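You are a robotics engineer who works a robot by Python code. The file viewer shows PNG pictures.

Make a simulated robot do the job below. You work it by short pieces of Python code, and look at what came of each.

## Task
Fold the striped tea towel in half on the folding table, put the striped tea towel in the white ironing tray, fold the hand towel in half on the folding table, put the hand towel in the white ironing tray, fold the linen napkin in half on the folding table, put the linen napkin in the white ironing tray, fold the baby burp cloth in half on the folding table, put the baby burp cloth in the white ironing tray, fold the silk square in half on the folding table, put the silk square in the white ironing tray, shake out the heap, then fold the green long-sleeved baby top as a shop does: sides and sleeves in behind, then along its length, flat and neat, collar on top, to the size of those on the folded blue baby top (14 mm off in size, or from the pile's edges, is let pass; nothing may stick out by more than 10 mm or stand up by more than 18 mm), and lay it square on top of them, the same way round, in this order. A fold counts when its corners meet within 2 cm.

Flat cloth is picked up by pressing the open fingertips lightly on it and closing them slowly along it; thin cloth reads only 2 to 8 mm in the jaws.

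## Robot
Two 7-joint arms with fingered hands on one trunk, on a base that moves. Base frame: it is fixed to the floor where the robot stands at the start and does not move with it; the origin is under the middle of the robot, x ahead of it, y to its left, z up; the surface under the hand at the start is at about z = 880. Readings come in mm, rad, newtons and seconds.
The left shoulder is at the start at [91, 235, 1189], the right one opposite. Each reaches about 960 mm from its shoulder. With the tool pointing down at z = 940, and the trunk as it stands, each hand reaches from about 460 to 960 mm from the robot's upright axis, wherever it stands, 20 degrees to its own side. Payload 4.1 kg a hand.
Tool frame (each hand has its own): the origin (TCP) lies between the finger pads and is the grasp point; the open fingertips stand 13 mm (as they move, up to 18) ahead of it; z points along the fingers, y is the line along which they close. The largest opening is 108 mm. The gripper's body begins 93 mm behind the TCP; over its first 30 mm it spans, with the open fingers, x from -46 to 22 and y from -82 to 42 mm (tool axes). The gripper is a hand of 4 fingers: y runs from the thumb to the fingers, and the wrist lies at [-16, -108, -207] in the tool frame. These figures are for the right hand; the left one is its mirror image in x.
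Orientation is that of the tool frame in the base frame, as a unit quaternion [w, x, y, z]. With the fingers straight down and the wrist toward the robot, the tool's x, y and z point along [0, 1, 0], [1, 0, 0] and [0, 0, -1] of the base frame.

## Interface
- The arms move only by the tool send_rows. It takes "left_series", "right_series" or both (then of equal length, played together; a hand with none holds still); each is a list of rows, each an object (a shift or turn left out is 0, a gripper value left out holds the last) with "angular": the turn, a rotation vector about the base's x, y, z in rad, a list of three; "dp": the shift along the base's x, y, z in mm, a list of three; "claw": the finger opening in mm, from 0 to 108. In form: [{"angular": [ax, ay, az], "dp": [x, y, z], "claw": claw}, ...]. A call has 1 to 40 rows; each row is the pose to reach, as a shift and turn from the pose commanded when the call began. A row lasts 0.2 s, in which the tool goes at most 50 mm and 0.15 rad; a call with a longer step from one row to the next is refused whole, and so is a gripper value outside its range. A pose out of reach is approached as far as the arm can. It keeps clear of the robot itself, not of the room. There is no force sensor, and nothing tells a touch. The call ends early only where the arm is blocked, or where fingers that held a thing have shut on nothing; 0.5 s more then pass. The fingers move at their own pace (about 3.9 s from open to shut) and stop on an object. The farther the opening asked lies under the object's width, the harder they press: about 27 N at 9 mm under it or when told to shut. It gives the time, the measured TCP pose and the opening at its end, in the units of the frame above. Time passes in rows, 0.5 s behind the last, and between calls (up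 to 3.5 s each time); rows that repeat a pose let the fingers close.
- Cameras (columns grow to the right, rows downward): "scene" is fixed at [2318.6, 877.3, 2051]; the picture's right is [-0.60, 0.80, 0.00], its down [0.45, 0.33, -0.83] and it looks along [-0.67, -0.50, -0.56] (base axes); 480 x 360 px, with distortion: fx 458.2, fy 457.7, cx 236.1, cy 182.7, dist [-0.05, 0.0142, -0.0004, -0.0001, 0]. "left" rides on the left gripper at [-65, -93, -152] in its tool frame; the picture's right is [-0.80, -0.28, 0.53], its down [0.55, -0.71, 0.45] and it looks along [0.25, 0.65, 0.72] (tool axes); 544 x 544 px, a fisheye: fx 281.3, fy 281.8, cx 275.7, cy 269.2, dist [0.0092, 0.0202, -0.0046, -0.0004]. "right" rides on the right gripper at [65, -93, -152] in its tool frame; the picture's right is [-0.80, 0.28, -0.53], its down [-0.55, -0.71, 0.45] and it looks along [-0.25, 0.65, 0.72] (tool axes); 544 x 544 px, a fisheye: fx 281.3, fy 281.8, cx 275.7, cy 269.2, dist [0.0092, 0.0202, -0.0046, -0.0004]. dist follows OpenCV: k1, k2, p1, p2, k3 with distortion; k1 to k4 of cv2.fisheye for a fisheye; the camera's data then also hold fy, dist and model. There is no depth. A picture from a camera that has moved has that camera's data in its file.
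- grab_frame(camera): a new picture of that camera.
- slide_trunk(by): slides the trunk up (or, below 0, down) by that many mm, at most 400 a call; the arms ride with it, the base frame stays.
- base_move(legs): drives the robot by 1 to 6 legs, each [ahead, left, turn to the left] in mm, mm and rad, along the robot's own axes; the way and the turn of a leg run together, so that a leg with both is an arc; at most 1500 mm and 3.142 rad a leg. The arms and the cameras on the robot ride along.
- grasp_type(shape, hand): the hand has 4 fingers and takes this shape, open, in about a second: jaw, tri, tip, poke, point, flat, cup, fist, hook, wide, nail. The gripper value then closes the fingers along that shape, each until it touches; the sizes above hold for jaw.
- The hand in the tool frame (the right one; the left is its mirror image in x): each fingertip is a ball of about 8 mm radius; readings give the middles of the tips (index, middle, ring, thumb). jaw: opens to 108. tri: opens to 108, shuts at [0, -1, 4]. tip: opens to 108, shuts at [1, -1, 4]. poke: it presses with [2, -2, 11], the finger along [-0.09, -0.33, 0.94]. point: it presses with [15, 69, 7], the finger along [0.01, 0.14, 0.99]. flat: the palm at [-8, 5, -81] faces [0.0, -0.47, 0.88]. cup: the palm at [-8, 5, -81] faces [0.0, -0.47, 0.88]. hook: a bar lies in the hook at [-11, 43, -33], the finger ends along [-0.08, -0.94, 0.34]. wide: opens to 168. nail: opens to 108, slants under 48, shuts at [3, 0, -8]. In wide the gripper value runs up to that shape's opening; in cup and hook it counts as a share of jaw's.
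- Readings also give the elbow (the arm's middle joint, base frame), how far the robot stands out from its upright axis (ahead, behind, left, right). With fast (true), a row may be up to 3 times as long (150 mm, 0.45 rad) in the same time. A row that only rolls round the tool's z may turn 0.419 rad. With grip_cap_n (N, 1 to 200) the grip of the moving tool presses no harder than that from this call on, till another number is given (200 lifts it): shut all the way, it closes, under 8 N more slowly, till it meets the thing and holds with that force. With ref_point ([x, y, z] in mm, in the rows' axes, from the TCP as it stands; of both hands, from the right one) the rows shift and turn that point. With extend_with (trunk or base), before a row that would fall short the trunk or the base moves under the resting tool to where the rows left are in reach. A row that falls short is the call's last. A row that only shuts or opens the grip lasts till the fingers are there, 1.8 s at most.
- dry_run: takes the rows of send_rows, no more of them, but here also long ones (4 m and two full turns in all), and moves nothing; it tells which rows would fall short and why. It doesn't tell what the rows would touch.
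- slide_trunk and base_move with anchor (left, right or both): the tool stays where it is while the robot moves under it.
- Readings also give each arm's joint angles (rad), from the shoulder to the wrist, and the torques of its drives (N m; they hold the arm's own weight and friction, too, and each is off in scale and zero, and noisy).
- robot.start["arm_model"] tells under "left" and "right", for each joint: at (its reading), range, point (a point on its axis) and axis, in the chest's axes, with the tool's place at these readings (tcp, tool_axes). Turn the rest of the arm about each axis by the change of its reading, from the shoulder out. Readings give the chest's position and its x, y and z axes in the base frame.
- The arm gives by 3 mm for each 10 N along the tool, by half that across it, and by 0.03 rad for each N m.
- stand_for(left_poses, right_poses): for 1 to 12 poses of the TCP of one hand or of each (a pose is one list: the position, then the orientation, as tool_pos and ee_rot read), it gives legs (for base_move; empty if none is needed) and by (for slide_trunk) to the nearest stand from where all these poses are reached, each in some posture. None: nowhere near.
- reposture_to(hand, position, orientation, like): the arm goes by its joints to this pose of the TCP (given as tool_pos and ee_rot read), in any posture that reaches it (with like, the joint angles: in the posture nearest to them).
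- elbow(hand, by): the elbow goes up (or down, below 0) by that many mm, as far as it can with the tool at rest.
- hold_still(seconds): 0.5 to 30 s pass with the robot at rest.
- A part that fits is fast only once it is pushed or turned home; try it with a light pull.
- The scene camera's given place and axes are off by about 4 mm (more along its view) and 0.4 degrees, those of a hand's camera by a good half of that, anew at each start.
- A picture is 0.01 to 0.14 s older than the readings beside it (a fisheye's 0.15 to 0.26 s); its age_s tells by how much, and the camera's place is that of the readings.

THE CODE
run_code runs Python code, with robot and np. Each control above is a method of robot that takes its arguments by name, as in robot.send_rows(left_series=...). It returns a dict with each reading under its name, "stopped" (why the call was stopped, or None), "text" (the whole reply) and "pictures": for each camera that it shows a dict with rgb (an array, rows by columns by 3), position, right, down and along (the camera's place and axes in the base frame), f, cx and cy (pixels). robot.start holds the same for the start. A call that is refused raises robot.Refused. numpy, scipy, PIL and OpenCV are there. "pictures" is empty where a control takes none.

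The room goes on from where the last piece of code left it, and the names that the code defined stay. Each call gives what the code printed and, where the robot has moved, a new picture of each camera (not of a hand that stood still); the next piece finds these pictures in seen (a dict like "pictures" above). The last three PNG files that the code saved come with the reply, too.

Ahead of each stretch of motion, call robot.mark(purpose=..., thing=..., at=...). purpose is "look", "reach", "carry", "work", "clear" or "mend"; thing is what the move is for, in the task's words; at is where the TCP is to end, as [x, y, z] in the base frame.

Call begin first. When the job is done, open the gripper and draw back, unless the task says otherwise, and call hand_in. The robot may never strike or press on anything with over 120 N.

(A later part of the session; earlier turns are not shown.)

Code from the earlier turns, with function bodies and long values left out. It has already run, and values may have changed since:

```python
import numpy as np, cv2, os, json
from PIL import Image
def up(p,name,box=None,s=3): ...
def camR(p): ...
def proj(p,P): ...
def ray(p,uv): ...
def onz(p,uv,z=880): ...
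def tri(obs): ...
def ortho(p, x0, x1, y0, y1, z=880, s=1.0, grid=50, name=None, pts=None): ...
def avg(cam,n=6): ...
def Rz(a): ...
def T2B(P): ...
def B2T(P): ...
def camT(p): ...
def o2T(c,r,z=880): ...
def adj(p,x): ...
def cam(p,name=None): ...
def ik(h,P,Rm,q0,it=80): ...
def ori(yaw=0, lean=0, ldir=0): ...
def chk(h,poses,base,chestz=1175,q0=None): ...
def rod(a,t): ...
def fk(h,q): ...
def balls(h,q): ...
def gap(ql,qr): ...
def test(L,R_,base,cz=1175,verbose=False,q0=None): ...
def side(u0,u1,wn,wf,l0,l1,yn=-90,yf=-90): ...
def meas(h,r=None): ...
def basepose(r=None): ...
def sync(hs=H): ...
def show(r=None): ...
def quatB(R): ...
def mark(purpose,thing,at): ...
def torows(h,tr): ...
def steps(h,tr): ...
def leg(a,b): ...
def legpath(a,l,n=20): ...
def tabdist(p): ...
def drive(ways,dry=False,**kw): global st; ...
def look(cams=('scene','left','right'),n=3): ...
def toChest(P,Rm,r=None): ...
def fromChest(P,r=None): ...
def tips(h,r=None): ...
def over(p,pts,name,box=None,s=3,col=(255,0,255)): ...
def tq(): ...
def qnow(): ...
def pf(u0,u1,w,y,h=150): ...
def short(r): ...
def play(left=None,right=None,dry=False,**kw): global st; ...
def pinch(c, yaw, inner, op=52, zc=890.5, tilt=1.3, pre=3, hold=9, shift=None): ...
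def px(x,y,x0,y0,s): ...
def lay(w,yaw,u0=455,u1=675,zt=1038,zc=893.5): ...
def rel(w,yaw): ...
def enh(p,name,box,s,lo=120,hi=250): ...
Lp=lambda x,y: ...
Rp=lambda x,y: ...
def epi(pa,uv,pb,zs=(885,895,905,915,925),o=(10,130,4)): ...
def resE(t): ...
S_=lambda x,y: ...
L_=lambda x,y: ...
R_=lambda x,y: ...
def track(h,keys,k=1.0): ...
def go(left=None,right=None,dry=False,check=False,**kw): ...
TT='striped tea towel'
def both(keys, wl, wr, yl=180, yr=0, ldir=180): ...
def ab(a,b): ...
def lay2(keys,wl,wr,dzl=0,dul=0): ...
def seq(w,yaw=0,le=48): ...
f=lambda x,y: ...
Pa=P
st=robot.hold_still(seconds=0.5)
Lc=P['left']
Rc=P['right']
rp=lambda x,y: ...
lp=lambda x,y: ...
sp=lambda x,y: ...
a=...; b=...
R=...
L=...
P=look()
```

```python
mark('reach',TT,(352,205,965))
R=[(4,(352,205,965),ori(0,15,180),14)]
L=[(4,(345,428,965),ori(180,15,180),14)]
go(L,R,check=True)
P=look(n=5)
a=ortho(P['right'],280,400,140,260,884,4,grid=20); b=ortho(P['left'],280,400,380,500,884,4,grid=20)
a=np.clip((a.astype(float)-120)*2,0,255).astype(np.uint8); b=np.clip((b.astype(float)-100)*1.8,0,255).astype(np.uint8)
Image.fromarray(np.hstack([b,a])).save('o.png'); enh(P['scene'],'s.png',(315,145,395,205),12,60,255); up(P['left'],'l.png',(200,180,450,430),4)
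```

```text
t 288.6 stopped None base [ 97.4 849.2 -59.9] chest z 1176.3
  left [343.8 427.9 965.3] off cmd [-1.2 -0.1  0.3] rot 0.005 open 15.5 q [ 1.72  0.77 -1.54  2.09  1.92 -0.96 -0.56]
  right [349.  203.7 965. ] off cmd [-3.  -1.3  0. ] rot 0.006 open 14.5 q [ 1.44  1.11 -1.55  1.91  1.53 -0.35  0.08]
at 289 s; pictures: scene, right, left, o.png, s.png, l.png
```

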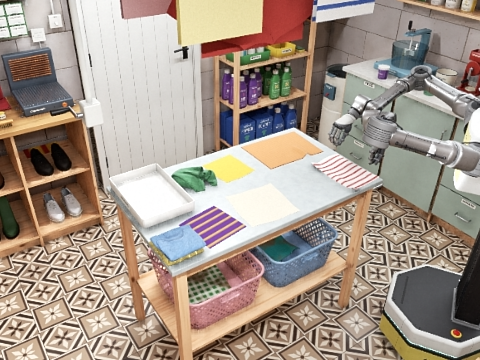

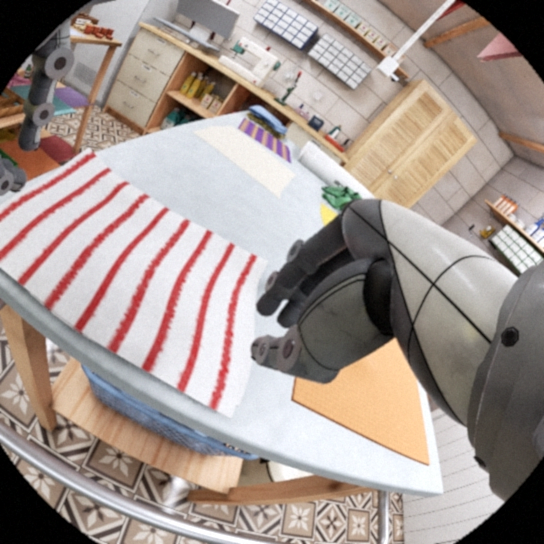

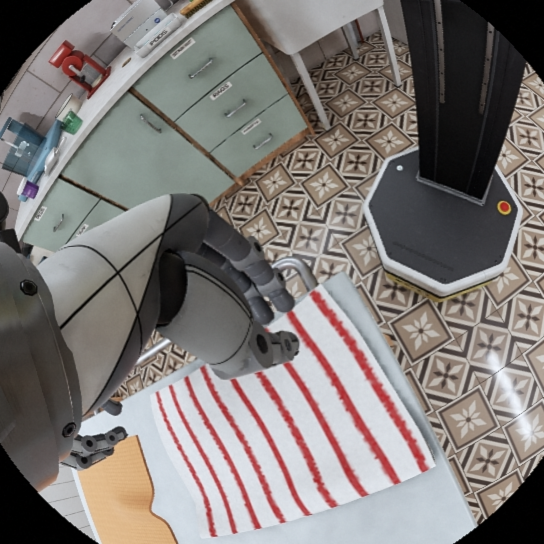

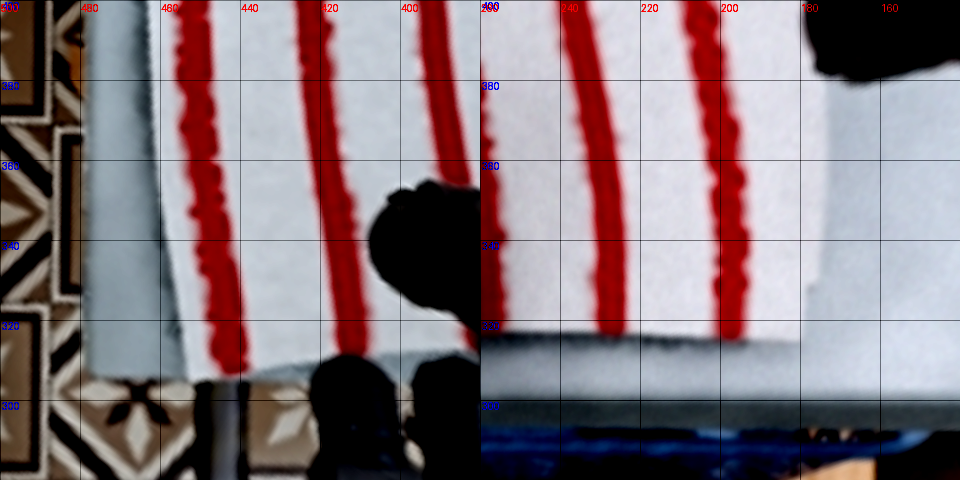

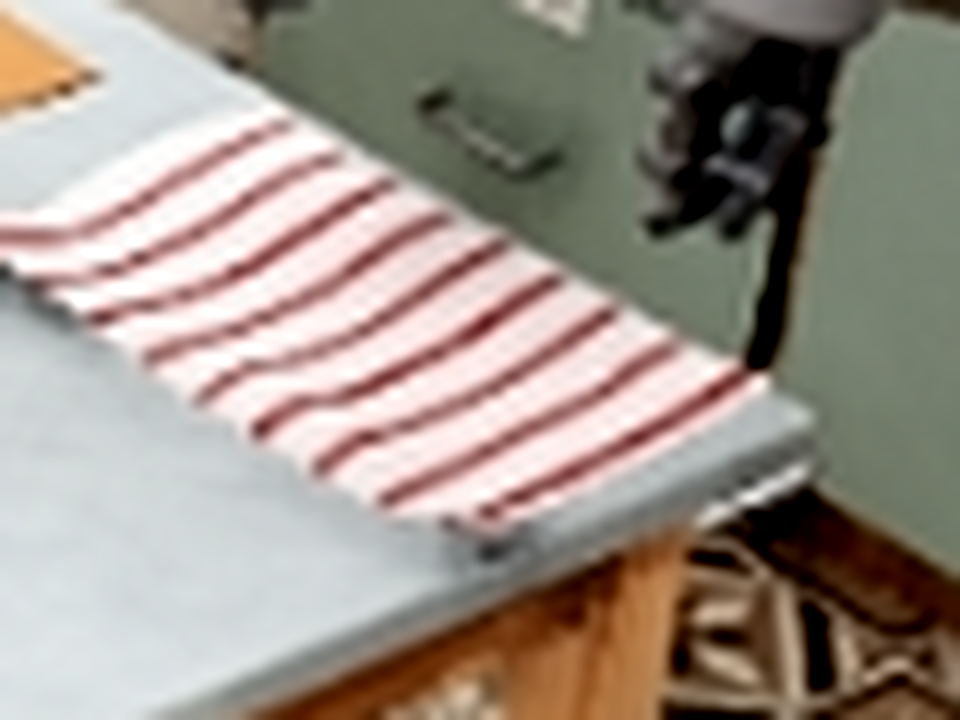

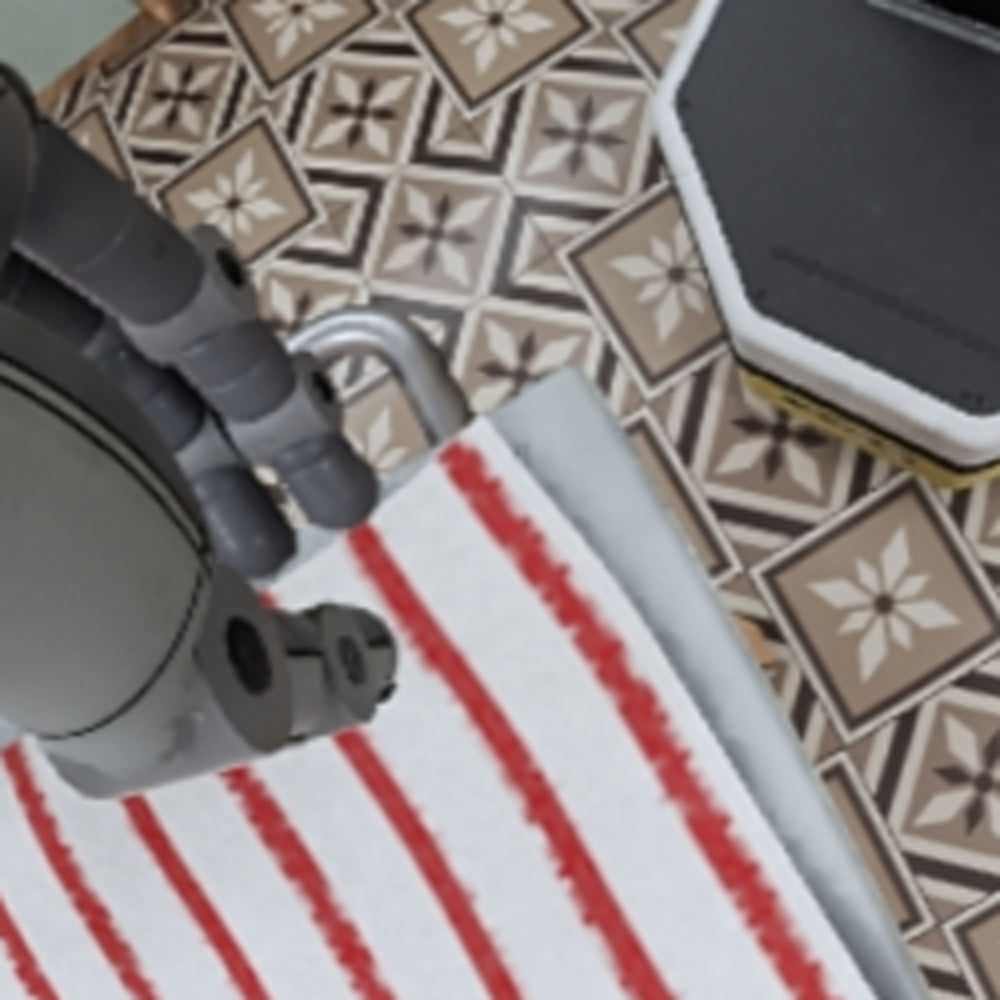

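```python
mark('reach',TT,(256,194,888))
R=[(3,(370,203,912),ori(0,1,180),14),(2,(370,203,894.5),None,14),(1,None,None,14),(3,(324,203,894.5),None,14),(2,(312,202,925),ori(0,12,180),32),(4,(256,196,925),ori(0,45,180),32),(2,(252,195,888),ori(0,52,180),32)]
L=[(3,(362,432,912),ori(180,1,0),14),(2,(362,432,894.5),None,14),(1,None,None,14),(3,(324,432,894.5),None,14),(2,(312,433,925),ori(180,12,180),32),(4,(252,436,925),ori(180,45,180),32),(2,(246,436,882),ori(180,52,180),32)]
go(L,R,check=True)
P=look(n=4)
enh(P['right'],'r.png',(0,100,330,400),3.4,20,250); enh(P['left'],'l.png',(60,260,420,544),3,20,250); enh(P['scene'],'s.png',(315,145,395,205),12,20,255)
```

```text
t 293.1 stopped None base [ 97.3 849.2 -59.9] chest z 1175.5
  left [244.5 435.7 882.1] off cmd [-1.5 -0.3  0.1] rot 0.008 open 30.2 q [ 1.95  0.13 -1.81  1.94  1.66 -1.15  0.  ]
  right [249.9 193.5 887.8] off cmd [-2.1 -1.5 -0.2] rot 0.004 open 31.4 q [ 0.37  0.94 -0.4   1.76  2.35 -0.56 -1.31]
at 293 s; pictures: scene, right, left, r.png, l.png, s.png
```

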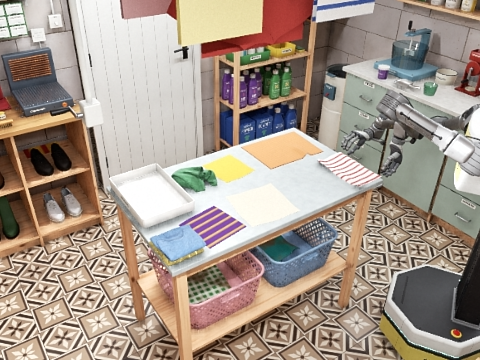

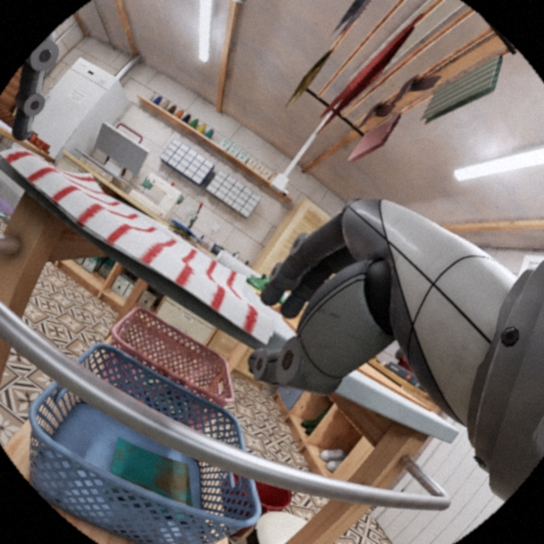

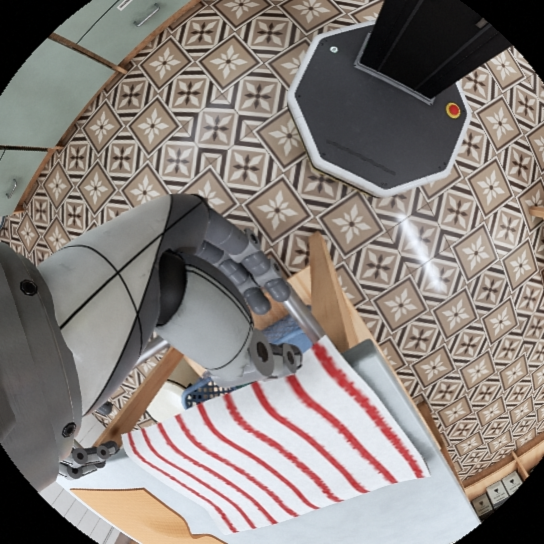

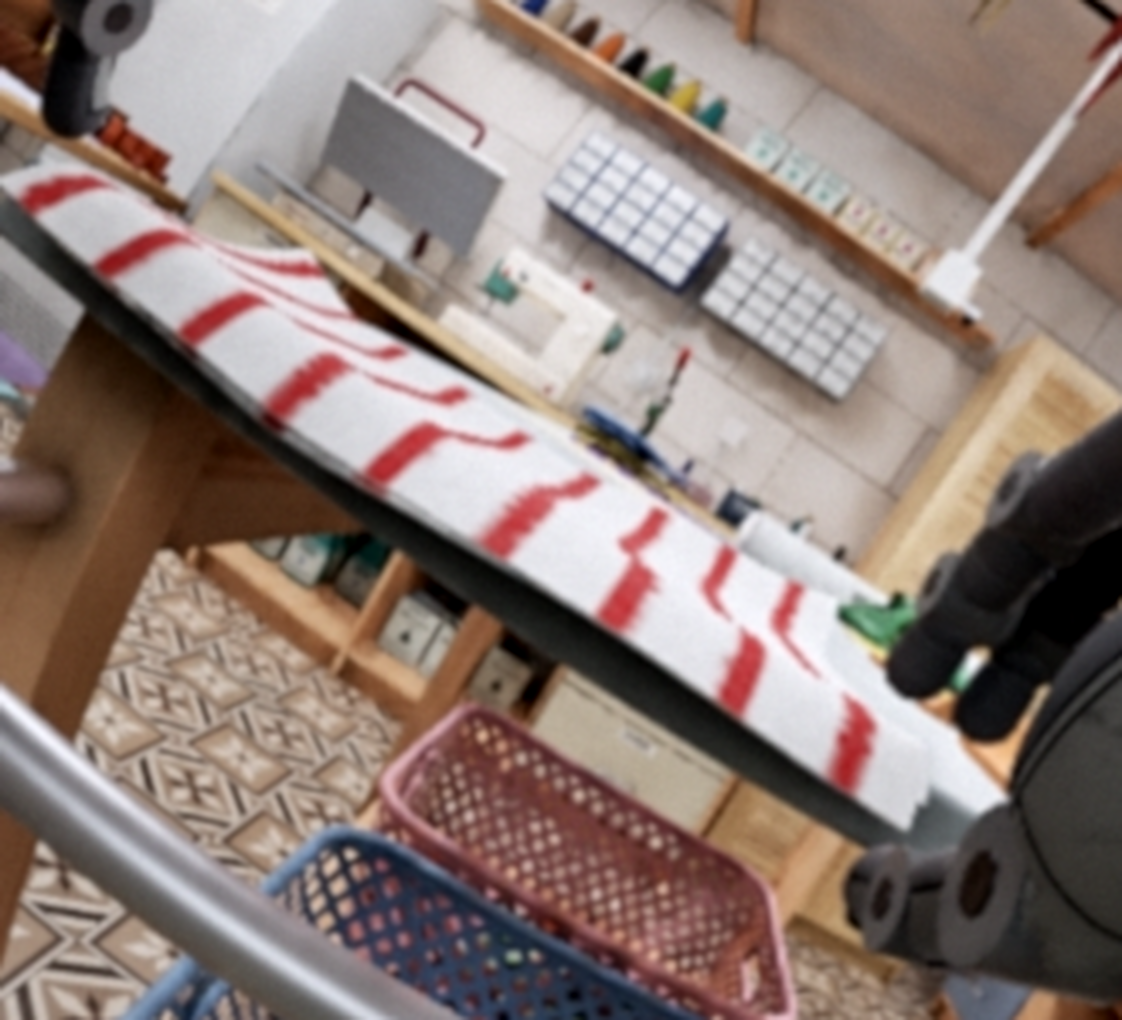

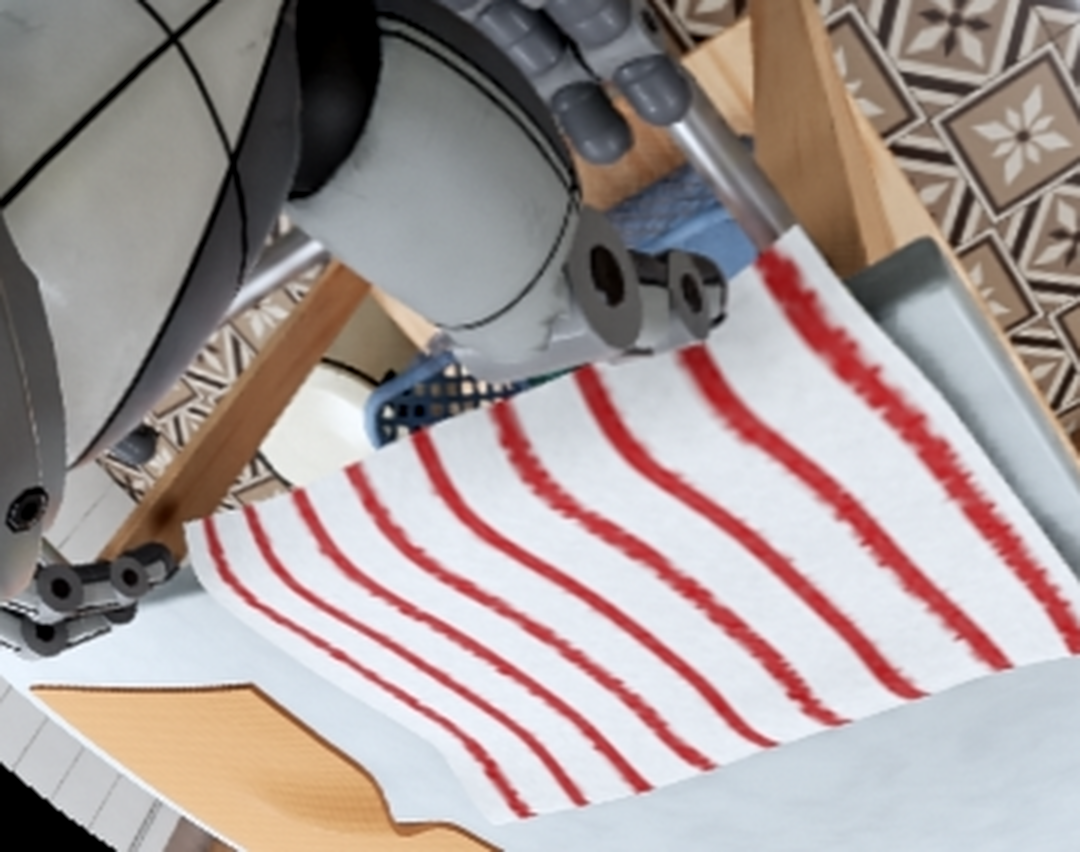

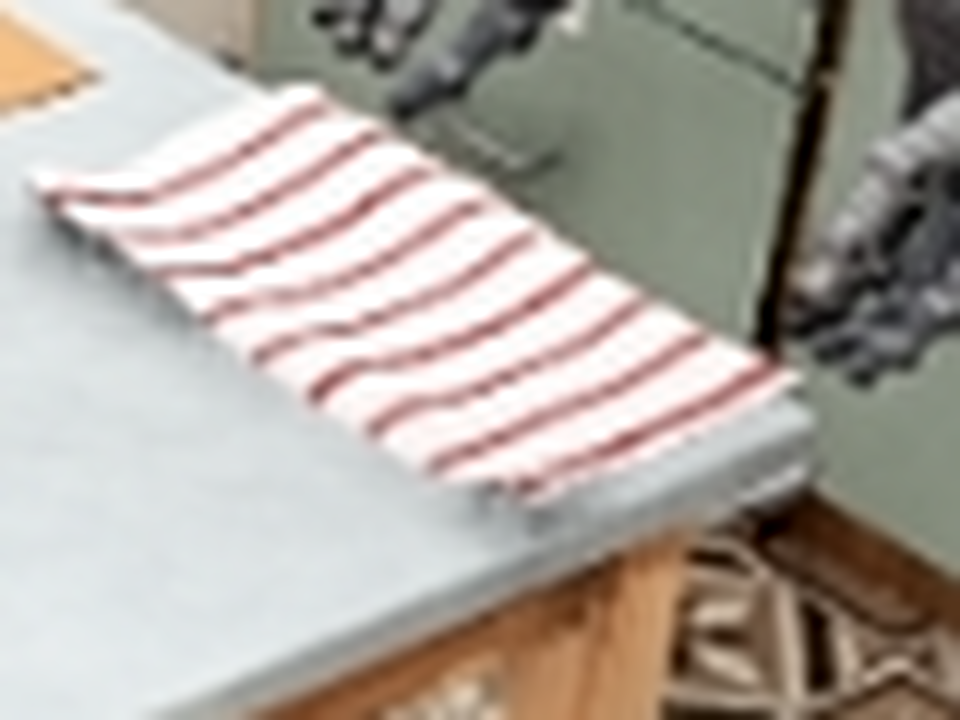

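```python
Lc=P['left'];Rc=P['right'];S=P['scene']
rp=lambda x,y:px(x,y,0,100,3.4); lp=lambda x,y:px(x,y,60,260,3); sp=lambda x,y:px(x,y,315,145,12)
for n,a,b in [('top cR',(185,523),(905,830)),('s9',(208,518),(845,790)),('s8',(250,506),(733,712)),('s7',(298,491),(613,628)),('s5',(420,432),(374,483)),('s3',(584,370),(188,341)),('s1',(767,253),(28,208)),('cL',(797,226),(0,186))]:
    X,e=tri([(Lc,lp(*a)),(Rc,rp(*b))]); print(n,X.round(1),e)
for z in (872,876,880): print(z,onz(Rc,rp(925,803),z).round())
enh(Rc,'r.png',(0,135,110,250),9,10,160)
print(tips('left').round(),tips('right').round(),Rc['position'])
```

```text
top cR [269.8 182.5 872. ] [0.6, 0.6]
s9 [271.6 198.8 872.4] [0.9, 0.9]
s8 [273.3 228.5 873.7] [1.2, 1.2]
s7 [274.6 259.3 874.9] [1.0, 1.0]
s5 [275.5 320.2 871.1] [1.3, 1.3]
s3 [281.  381.  870.7] [1.2, 1.2]
s1 [276.5 442.8 871.8] [1.9, 1.9]
cL [274.  453.1 872.1] [1.7, 1.7]
872 [326. 160. 872.]
876 [298. 171. 876.]
880 [270. 182. 880.]
[[233. 445. 861.]
 [232. 426. 860.]
 [230. 408. 864.]
 [262. 433. 899.]] [[267. 202. 904.]
 [267. 183. 904.]
 [264. 166. 907.]
 [237. 192. 866.]] [ 73.38805237 258.12534507 908.1       ]
at 293 s; pictures: r.png
```

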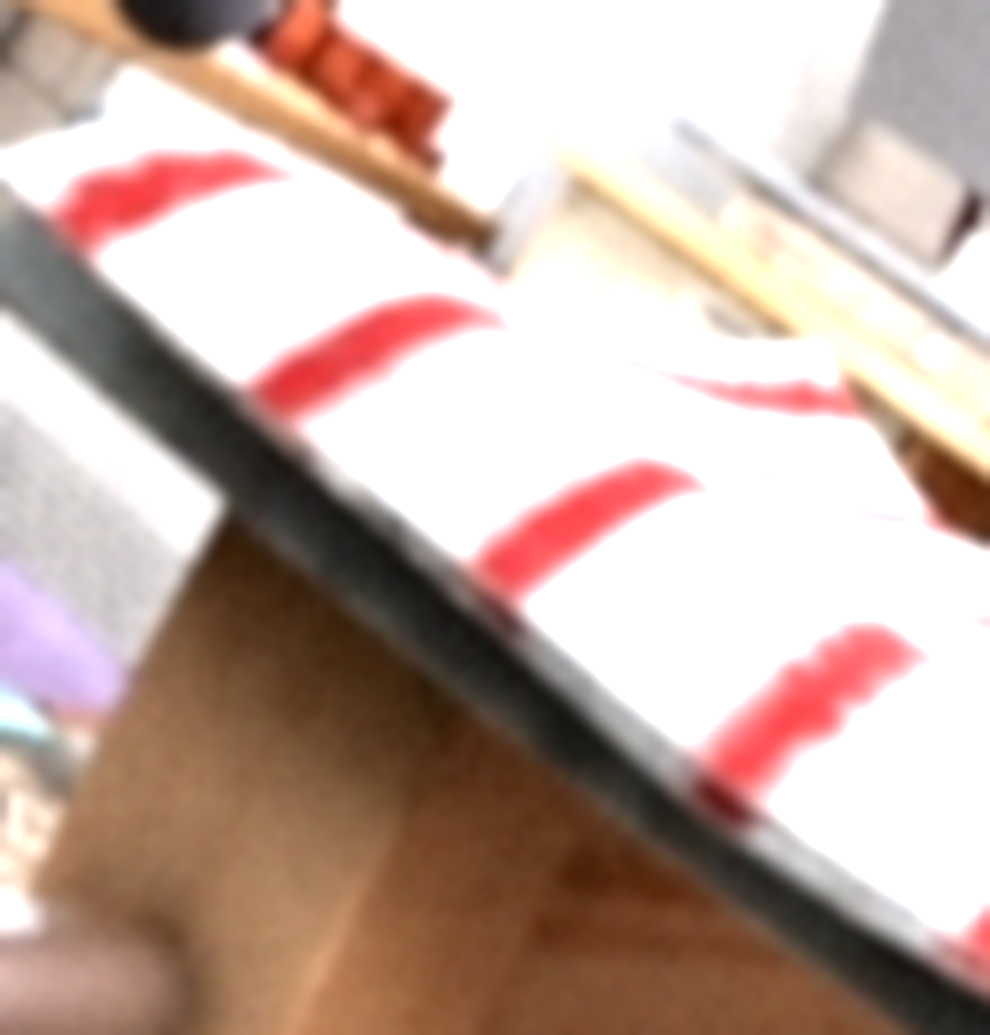

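```python
sync()
mark('reach',TT,(285,200,883))
RL=ori(180,57,180); RR=ori(0,52,180)
R=[(3,(299,200,883),RR,32),(1,(301,200,875),None,32),(2,(292,200,875),None,32),(2,(298,200,890),None,32),(1,(297.5,200,890),None,0),(5,(285,200,883),None,0),(2,None,None,0)]
L=[(3,(297,433,881),RL,32),(1,(300,433,873),None,32),(2,(292,433,873),None,32),(2,(293,433,890),None,32),(1,(292.5,433,889.5),None,0),(5,(282,433,877),None,0),(2,None,None,0)]
go(L,R,check=True); tq()
P=look(n=3)
enh(P['right'],'r.png',(0,100,330,400),3.4,10,230); enh(P['left'],'l.png',(60,260,420,544),3,20,250)
```

```text
t 298.6 stopped None base [ 97.3 849.2 -59.9] chest z 1175.9
  left [281.1 433.3 878.8] off cmd [-0.9  0.3  1.8] rot 0.010 open 0.0 q [ 1.96  0.13 -1.88  1.94  1.65 -1.19 -0.01]
  right [284.9 201.1 889.3] off cmd [-0.1  1.1  6.3] rot 0.015 open 0.0 q [ 0.43  0.9  -0.47  1.75  2.33 -0.5  -1.3 ]
torques [12.89, 7.22, 8.27, -4.04, -0.57, -0.07, -0.18] [6.19, 10.0, 4.1, 0.32, -1.33, -0.34, -0.1]
tips [[-8.8, 5.6, 4.7], [9.9, 5.1, 5.4], [27.9, -0.2, 0.1], [-1.2, -9.1, 5.0]] [[9.4, 6.0, 4.9], [-14.3, 3.7, 5.2], [-28.0, -1.1, 0.2], [1.1, -8.8, 1.7]]
at 300 s; pictures: scene, right, left, r.png, l.png
```

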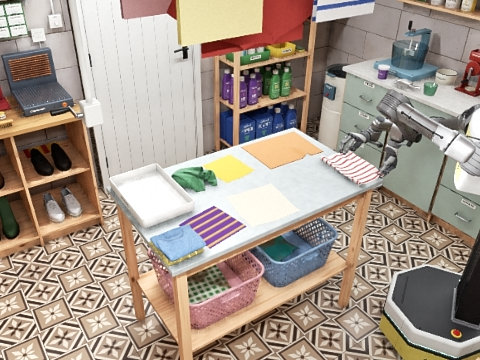

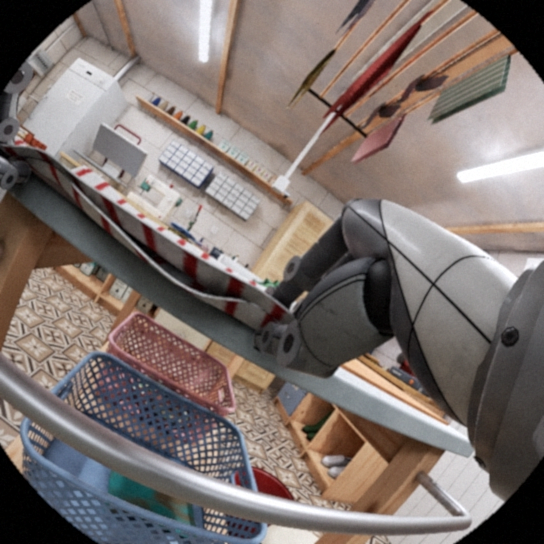

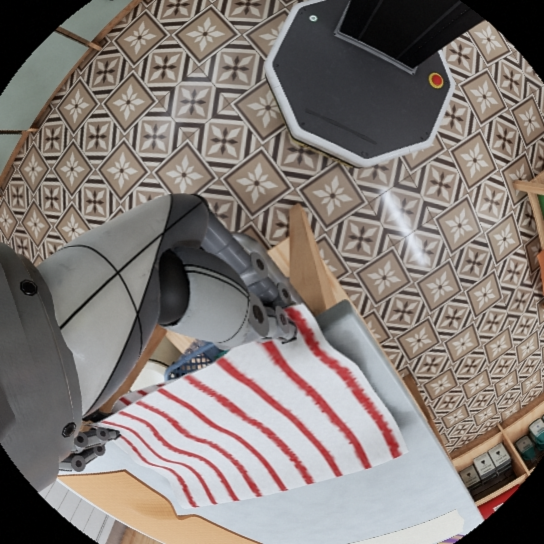

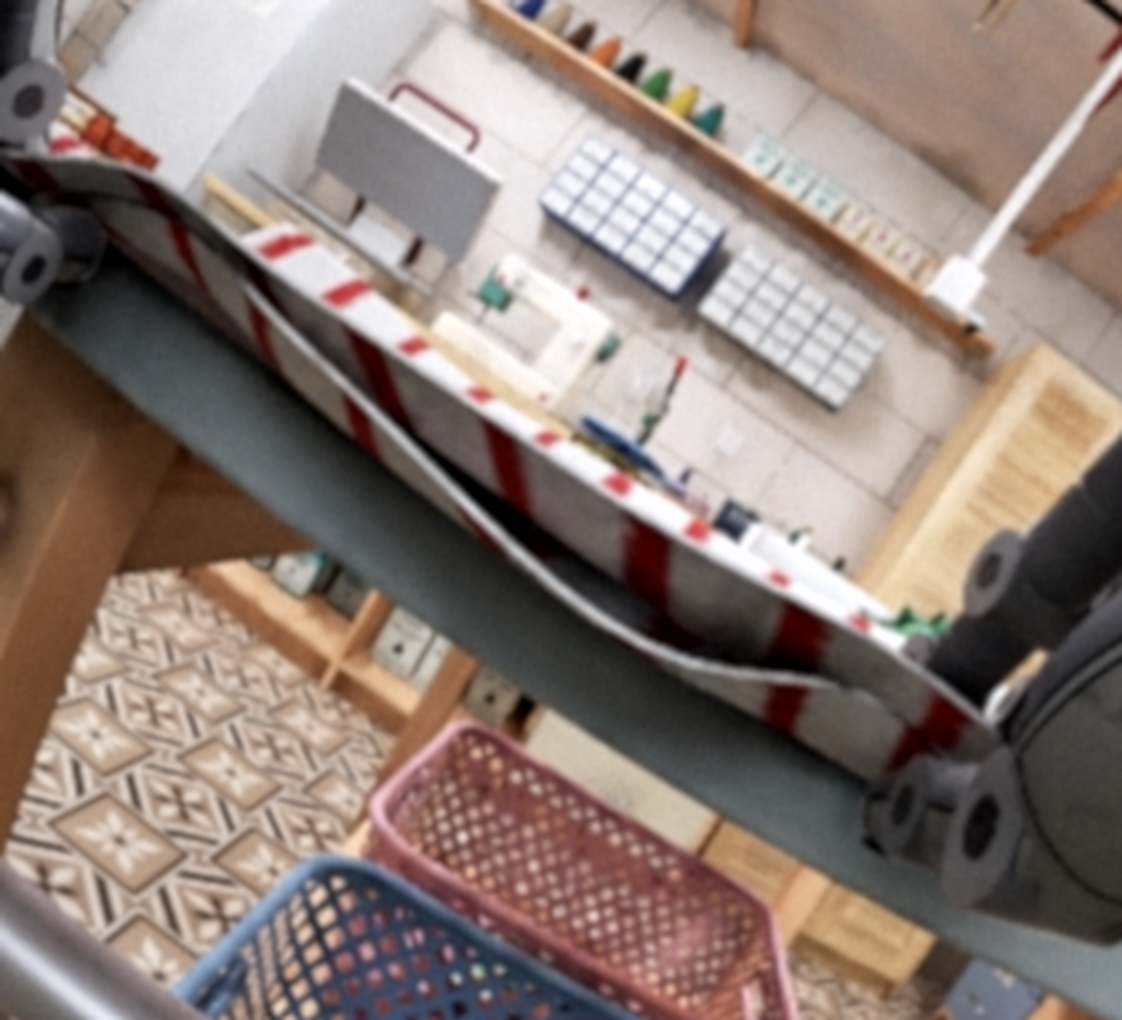

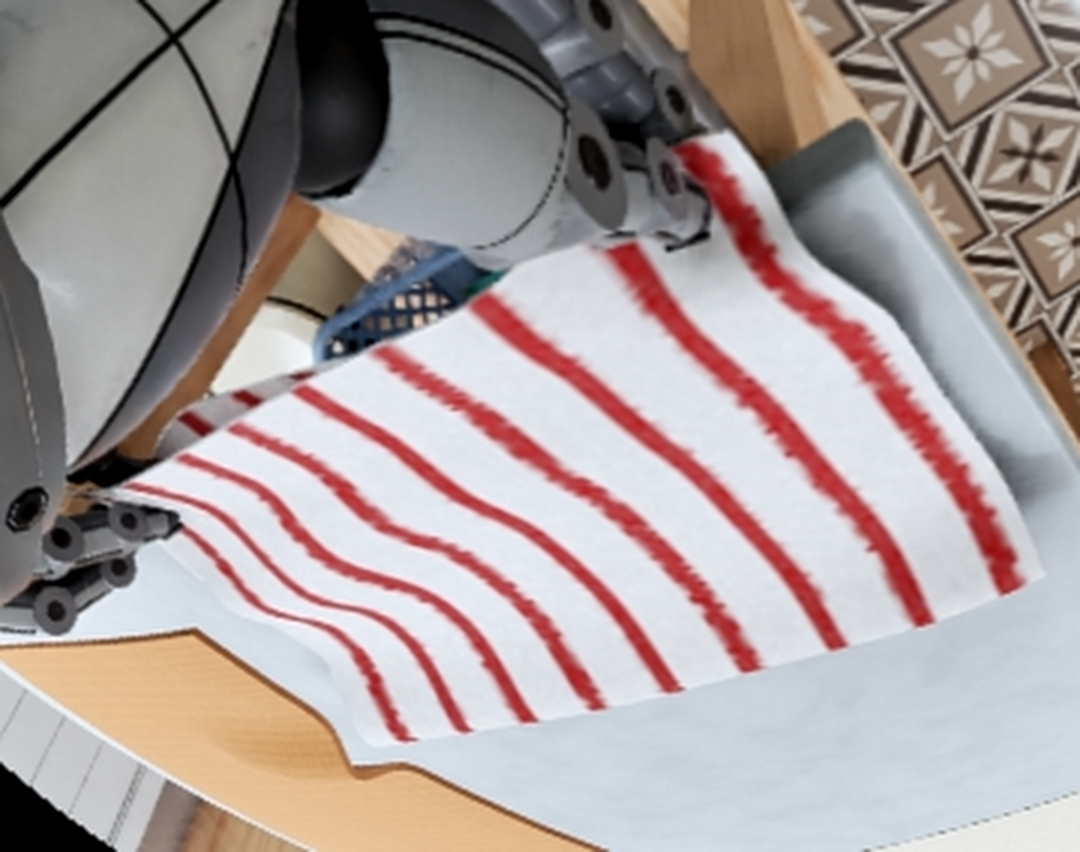

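```python
mark('carry',TT,(360,200,1140))
R=[(2,(284,200,915),ori(0,48,180),0),(7,(360,200,1140),ori(0,10,180),0)]
L=[(2,(280,433,912),ori(180,50,180),0),(7,(360,433,1140),ori(180,10,180),0)]
go(L,R,check=True); tq()
P=look(n=3)
enh(P['right'],'r.png',(0,80,370,480),2.6,10,240); enh(P['left'],'l.png',(60,260,450,544),2.8,20,250); enh(P['scene'],'s.png',(300,80,420,200),8,10,255)
def sq(w,yaw): return [((1395,w,1140),ori(yaw,5,180)),((1390,w,1080),ori(yaw,5,180)),((1300,w,975),ori(yaw,5,180)),((1228,w,905),ori(yaw,0,180))]
for b in [(1230,770,-60),(1260,770,-60),(1290,770,-60),(1260,770,-56),(1260,770,-64)]: print(b,test(sq(149,180),sq(-83,0),b,1175,q0=qnow()))
```

```text
t 302.8 stopped None base [ 97.4 849.1 -59.9] chest z 1175.2
  left [ 360.7  433.2 1140. ] off cmd [0.7 0.2 0. ] rot 0.008 open 0.0 q [ 1.89  0.92 -1.31  1.96  2.33 -1.21 -0.7 ]
  right [ 360.1  200.  1140.1] off cmd [ 0.1 -0.   0.1] rot 0.006 open 0.0 q [ 1.78  1.12 -1.48  1.77  1.99 -0.71 -0.08]
torques [15.02, 3.98, 12.87, -7.26, -0.27, 0.3, 0.02] [16.35, 4.47, 12.01, -4.97, -1.02, 0.67, -0.06]
tips [[-9.4, 4.0, 4.7], [7.4, 4.6, 5.6], [28.0, 1.4, 2.3], [-1.0, -6.4, 4.9]] [[9.0, 3.9, 4.5], [-15.5, 4.1, 6.5], [-28.0, -1.1, 0.2], [1.1, -8.8, 1.7]]
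(1230, 770, -60) (0, np.float64(0.32), 118)
(1260, 770, -60) (0, np.float64(0.25), 118)
(1290, 770, -60) (0, np.float64(0.18), 118)
(1260, 770, -56) (0, np.float64(0.11), 118)
(1260, 770, -64) (0, np.float64(0.38), 117)
at 305 s; pictures: scene, right, left, r.png, l.png, s.png
```

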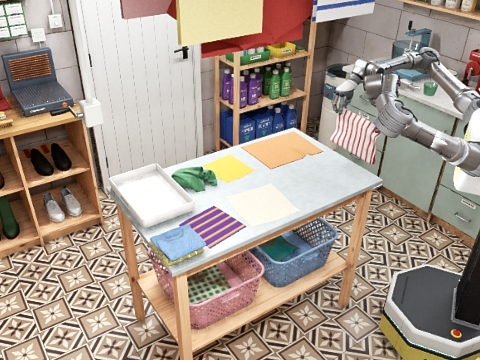

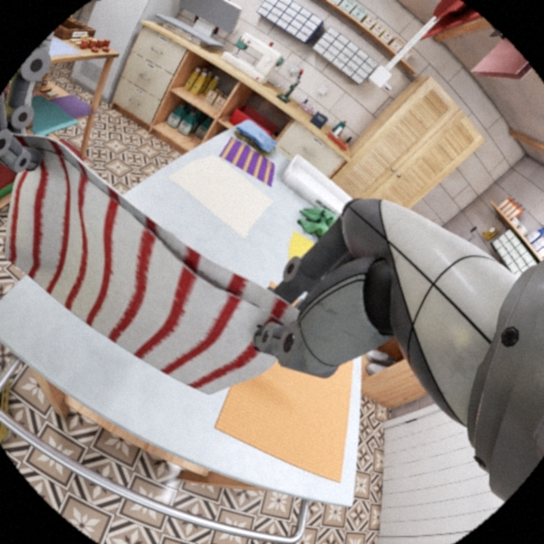

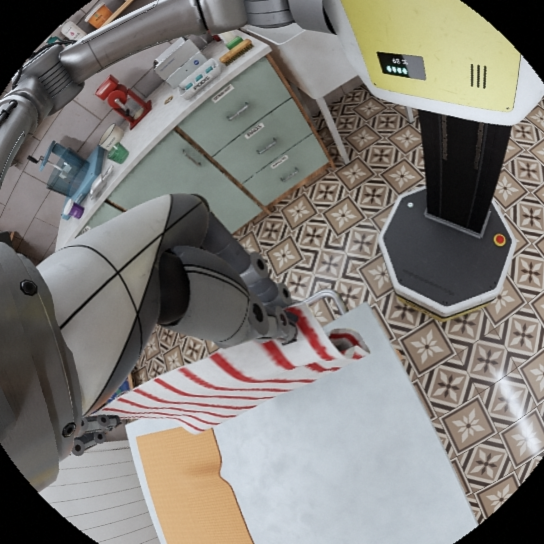

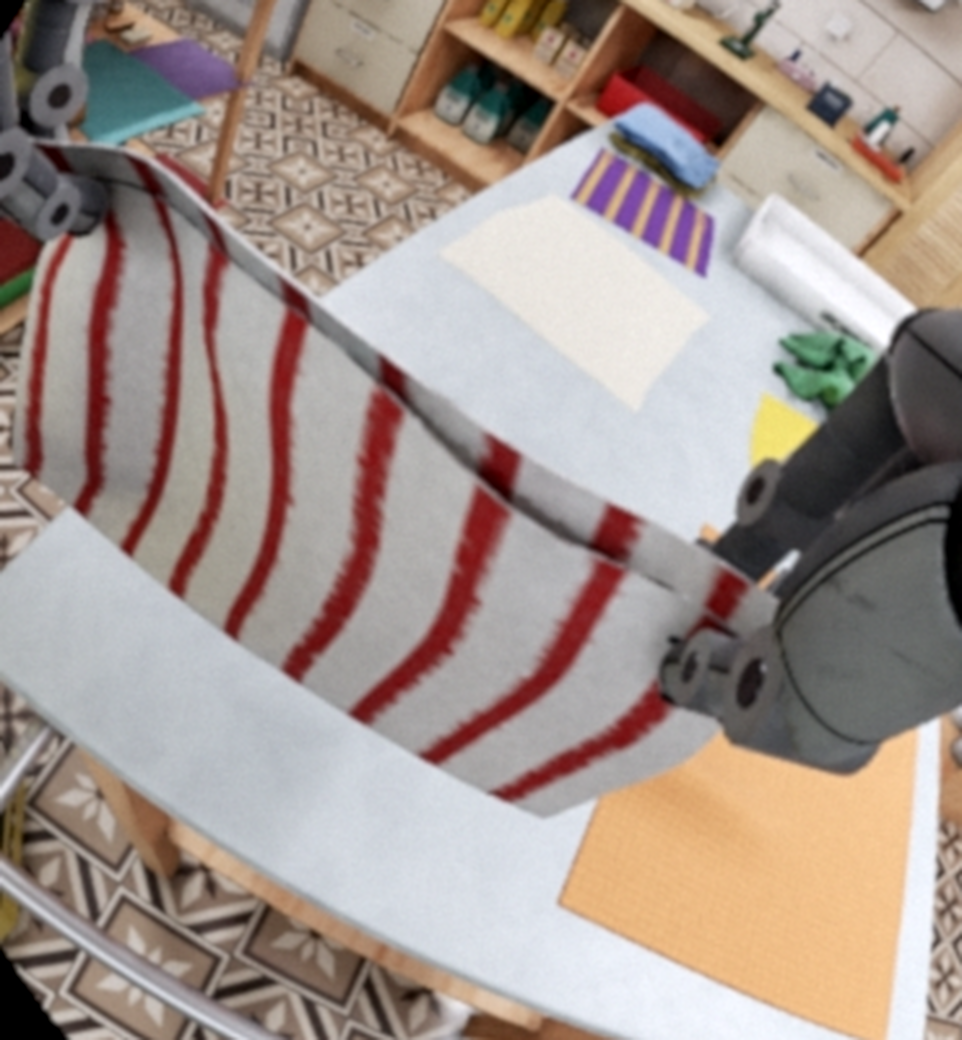

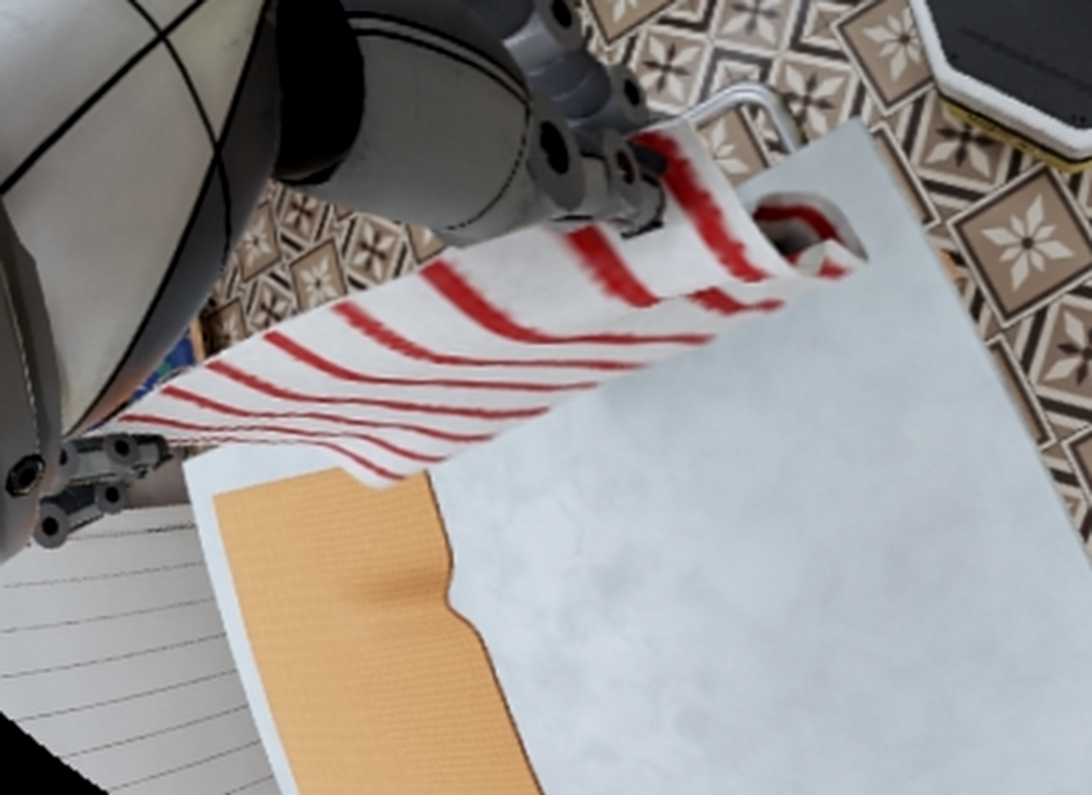

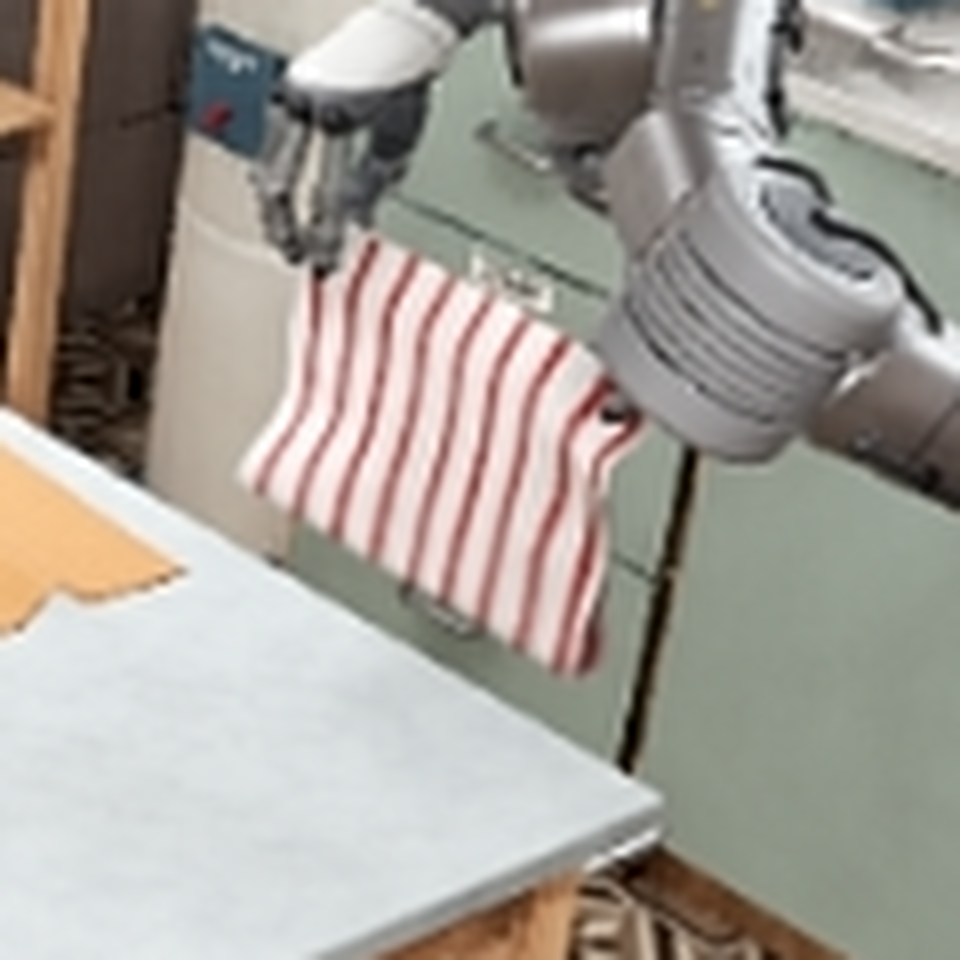

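```python
print(test(sq(149,180),sq(-83,0),(1235,792,-63),1175,q0=qnow()))
mark('carry',TT,(1385,-80,1140))
drive([(1235,792,-63)])
```

```text
(51, np.float64(0.02), 79)
leg [ 5.9406e+02  9.7199e+02 -5.0000e-02] least distance to the table 316.0
t 311.1 stopped None base [1239.2  793.8  -63.2] chest z 1175.2
  left [1475.6  366.6 1139.8] off cmd [0. 0. 0.] rot 0.000 open 0.0 q [ 1.89  0.92 -1.31  1.96  2.33 -1.2  -0.7 ]
  right [1462.3  133.4 1139.9] off cmd [0. 0. 0.] rot 0.000 open 0.0 q [ 1.78  1.12 -1.48  1.77  1.99 -0.71 -0.08]
at 311 s; pictures: scene, right, left
```

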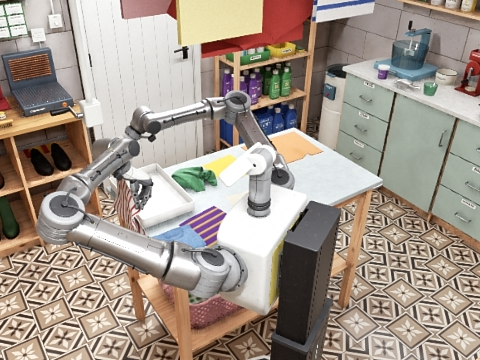

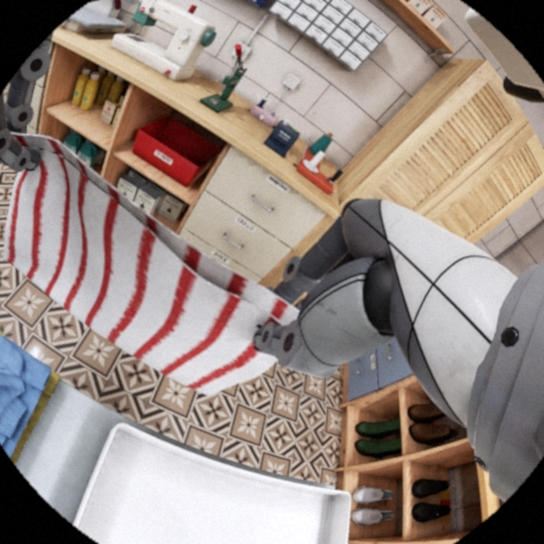

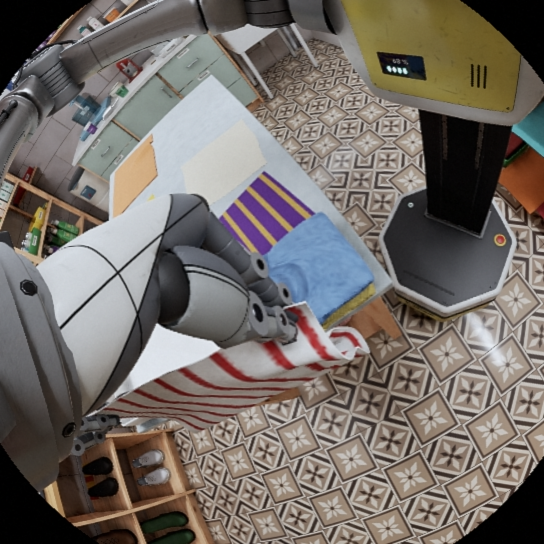

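```python
P=look(n=3); PT1=P
ortho(P['right'],1150,1500,-230,400,935,1.7,name='o.png'); ortho(P['left'],1000,1500,100,520,920,2,name='l.png')
b=tuple(basepose())
test(sq(149,180),sq(-83,0),b,1175,True,q0=qnow())
```

```text
left [1395  149 1140] 0 0.49 [ 1.83  0.25 -1.1   0.87  2.12 -1.52 -0.96] [ 451.  154. 1295.]
   right [1395  -83 1140] 17 0.28 [ 1.65  0.57 -0.62  0.31  1.58 -1.52 -0.99] [ 457. -298. 1276.]
   left [1390  149 1080] 0 0.58 [ 1.74  0.26 -1.14  0.98  2.08 -1.42 -0.94] [ 460.  166. 1261.]
   right [1390  -83 1080] 9 0.2 [ 1.6   0.54 -0.61  0.23  1.58 -1.47 -1.09] [ 463. -290. 1254.]
   left [1300  149  975] 0 0.49 [ 1.65  0.08 -1.22  0.99  1.98 -1.24 -0.89] [ 453.  115. 1204.]
   right [1300  -83  975] 17 0.02 [ 1.51  0.55 -0.57  0.05  1.6  -1.46 -1.39] [ 463. -308. 1225.]
   left [1228  149  905] 0 0.31 [ 1.56 -0.09 -1.21  0.84  1.94 -1.14 -0.95] [ 430.   66. 1154.]
   right [1228  -83  905] 24 0.02 [ 1.41  0.59 -0.54  0.05  1.52 -1.45 -1.5 ] [ 458. -333. 1191.]
at 311 s; pictures: o.png, l.png
```

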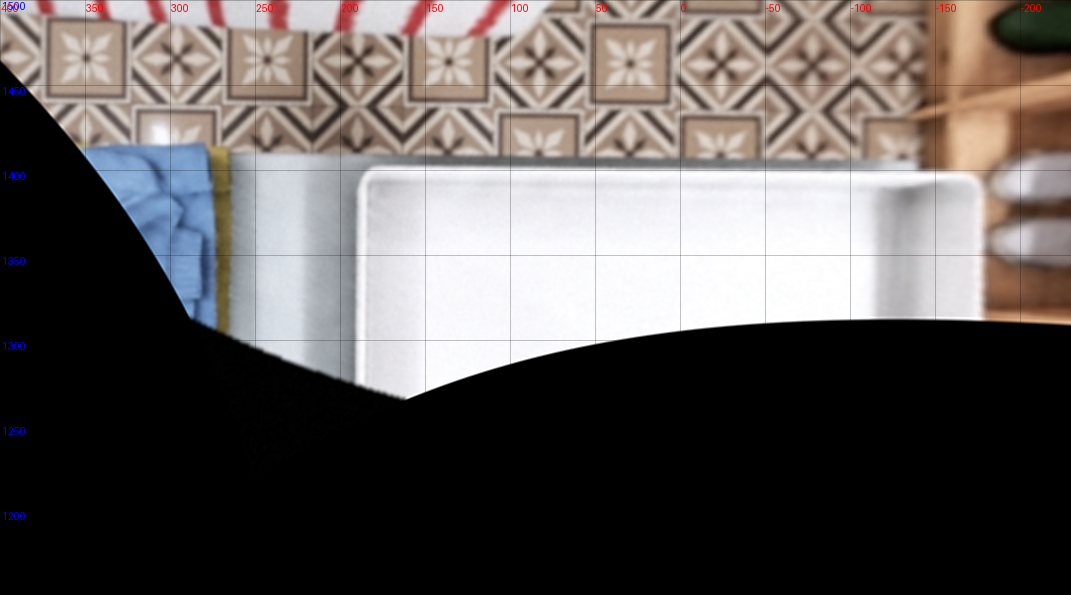

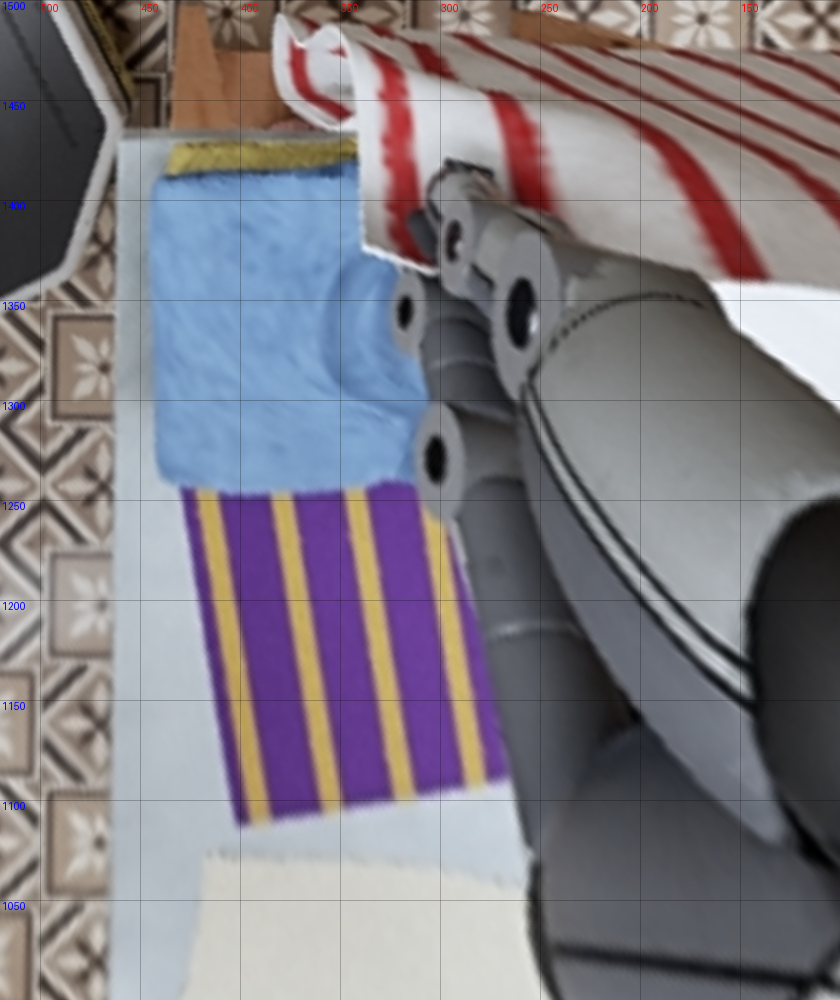

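```python
def ori2(yaw,lu=0,lw=0):
    # lean of the hand's top toward +u by lu and toward +w by lw (deg)
    return ori(yaw,np.hypot(lu,lw),np.degrees(np.arctan2(lw,lu)))
sync()
R=[(7,(1362,-83,1125),ori2(0,-5,11),0)]
L=[(7,(1362,149,1125),ori2(180,-5,8),0)]
go(L,R,check=True)
P=look(n=3)
ortho(P['right'],1100,1480,-230,260,935,2,name='o.png'); ortho(P['left'],1100,1480,-230,260,935,2,name='l.png'); up(P['left'],'l2.png',None,1.7)
print(P['right']['position'],P['left']['position'])
```

```text
ENDED EARLY stopped in row 7 (left hand): the arm was blocked; the commanded pose is now the measured one []
t 313.1 stopped stopped in row 7 (left hand): the arm was blocked; the commanded pose is now the measured one base [1239.1  793.8  -63.2] chest z 1175.6
  left [1388.9  207.1 1128.3] off cmd [0. 0. 0.] rot 0.000 open 0.0 q [ 1.88  0.5  -1.3   1.4   2.22 -1.22 -0.82]
  right [1386.1  -27.7 1127.5] off cmd [0. 0. 0.] rot 0.000 open 0.0 q [ 1.64  1.03 -1.34  1.23  2.12 -1.   -0.66]
[1277.94038829   55.77888469 1258.3       ] [1465.64797949  283.29666467 1284.        ]
at 316 s; pictures: scene, right, left, o.png, l.png, l2.png
```

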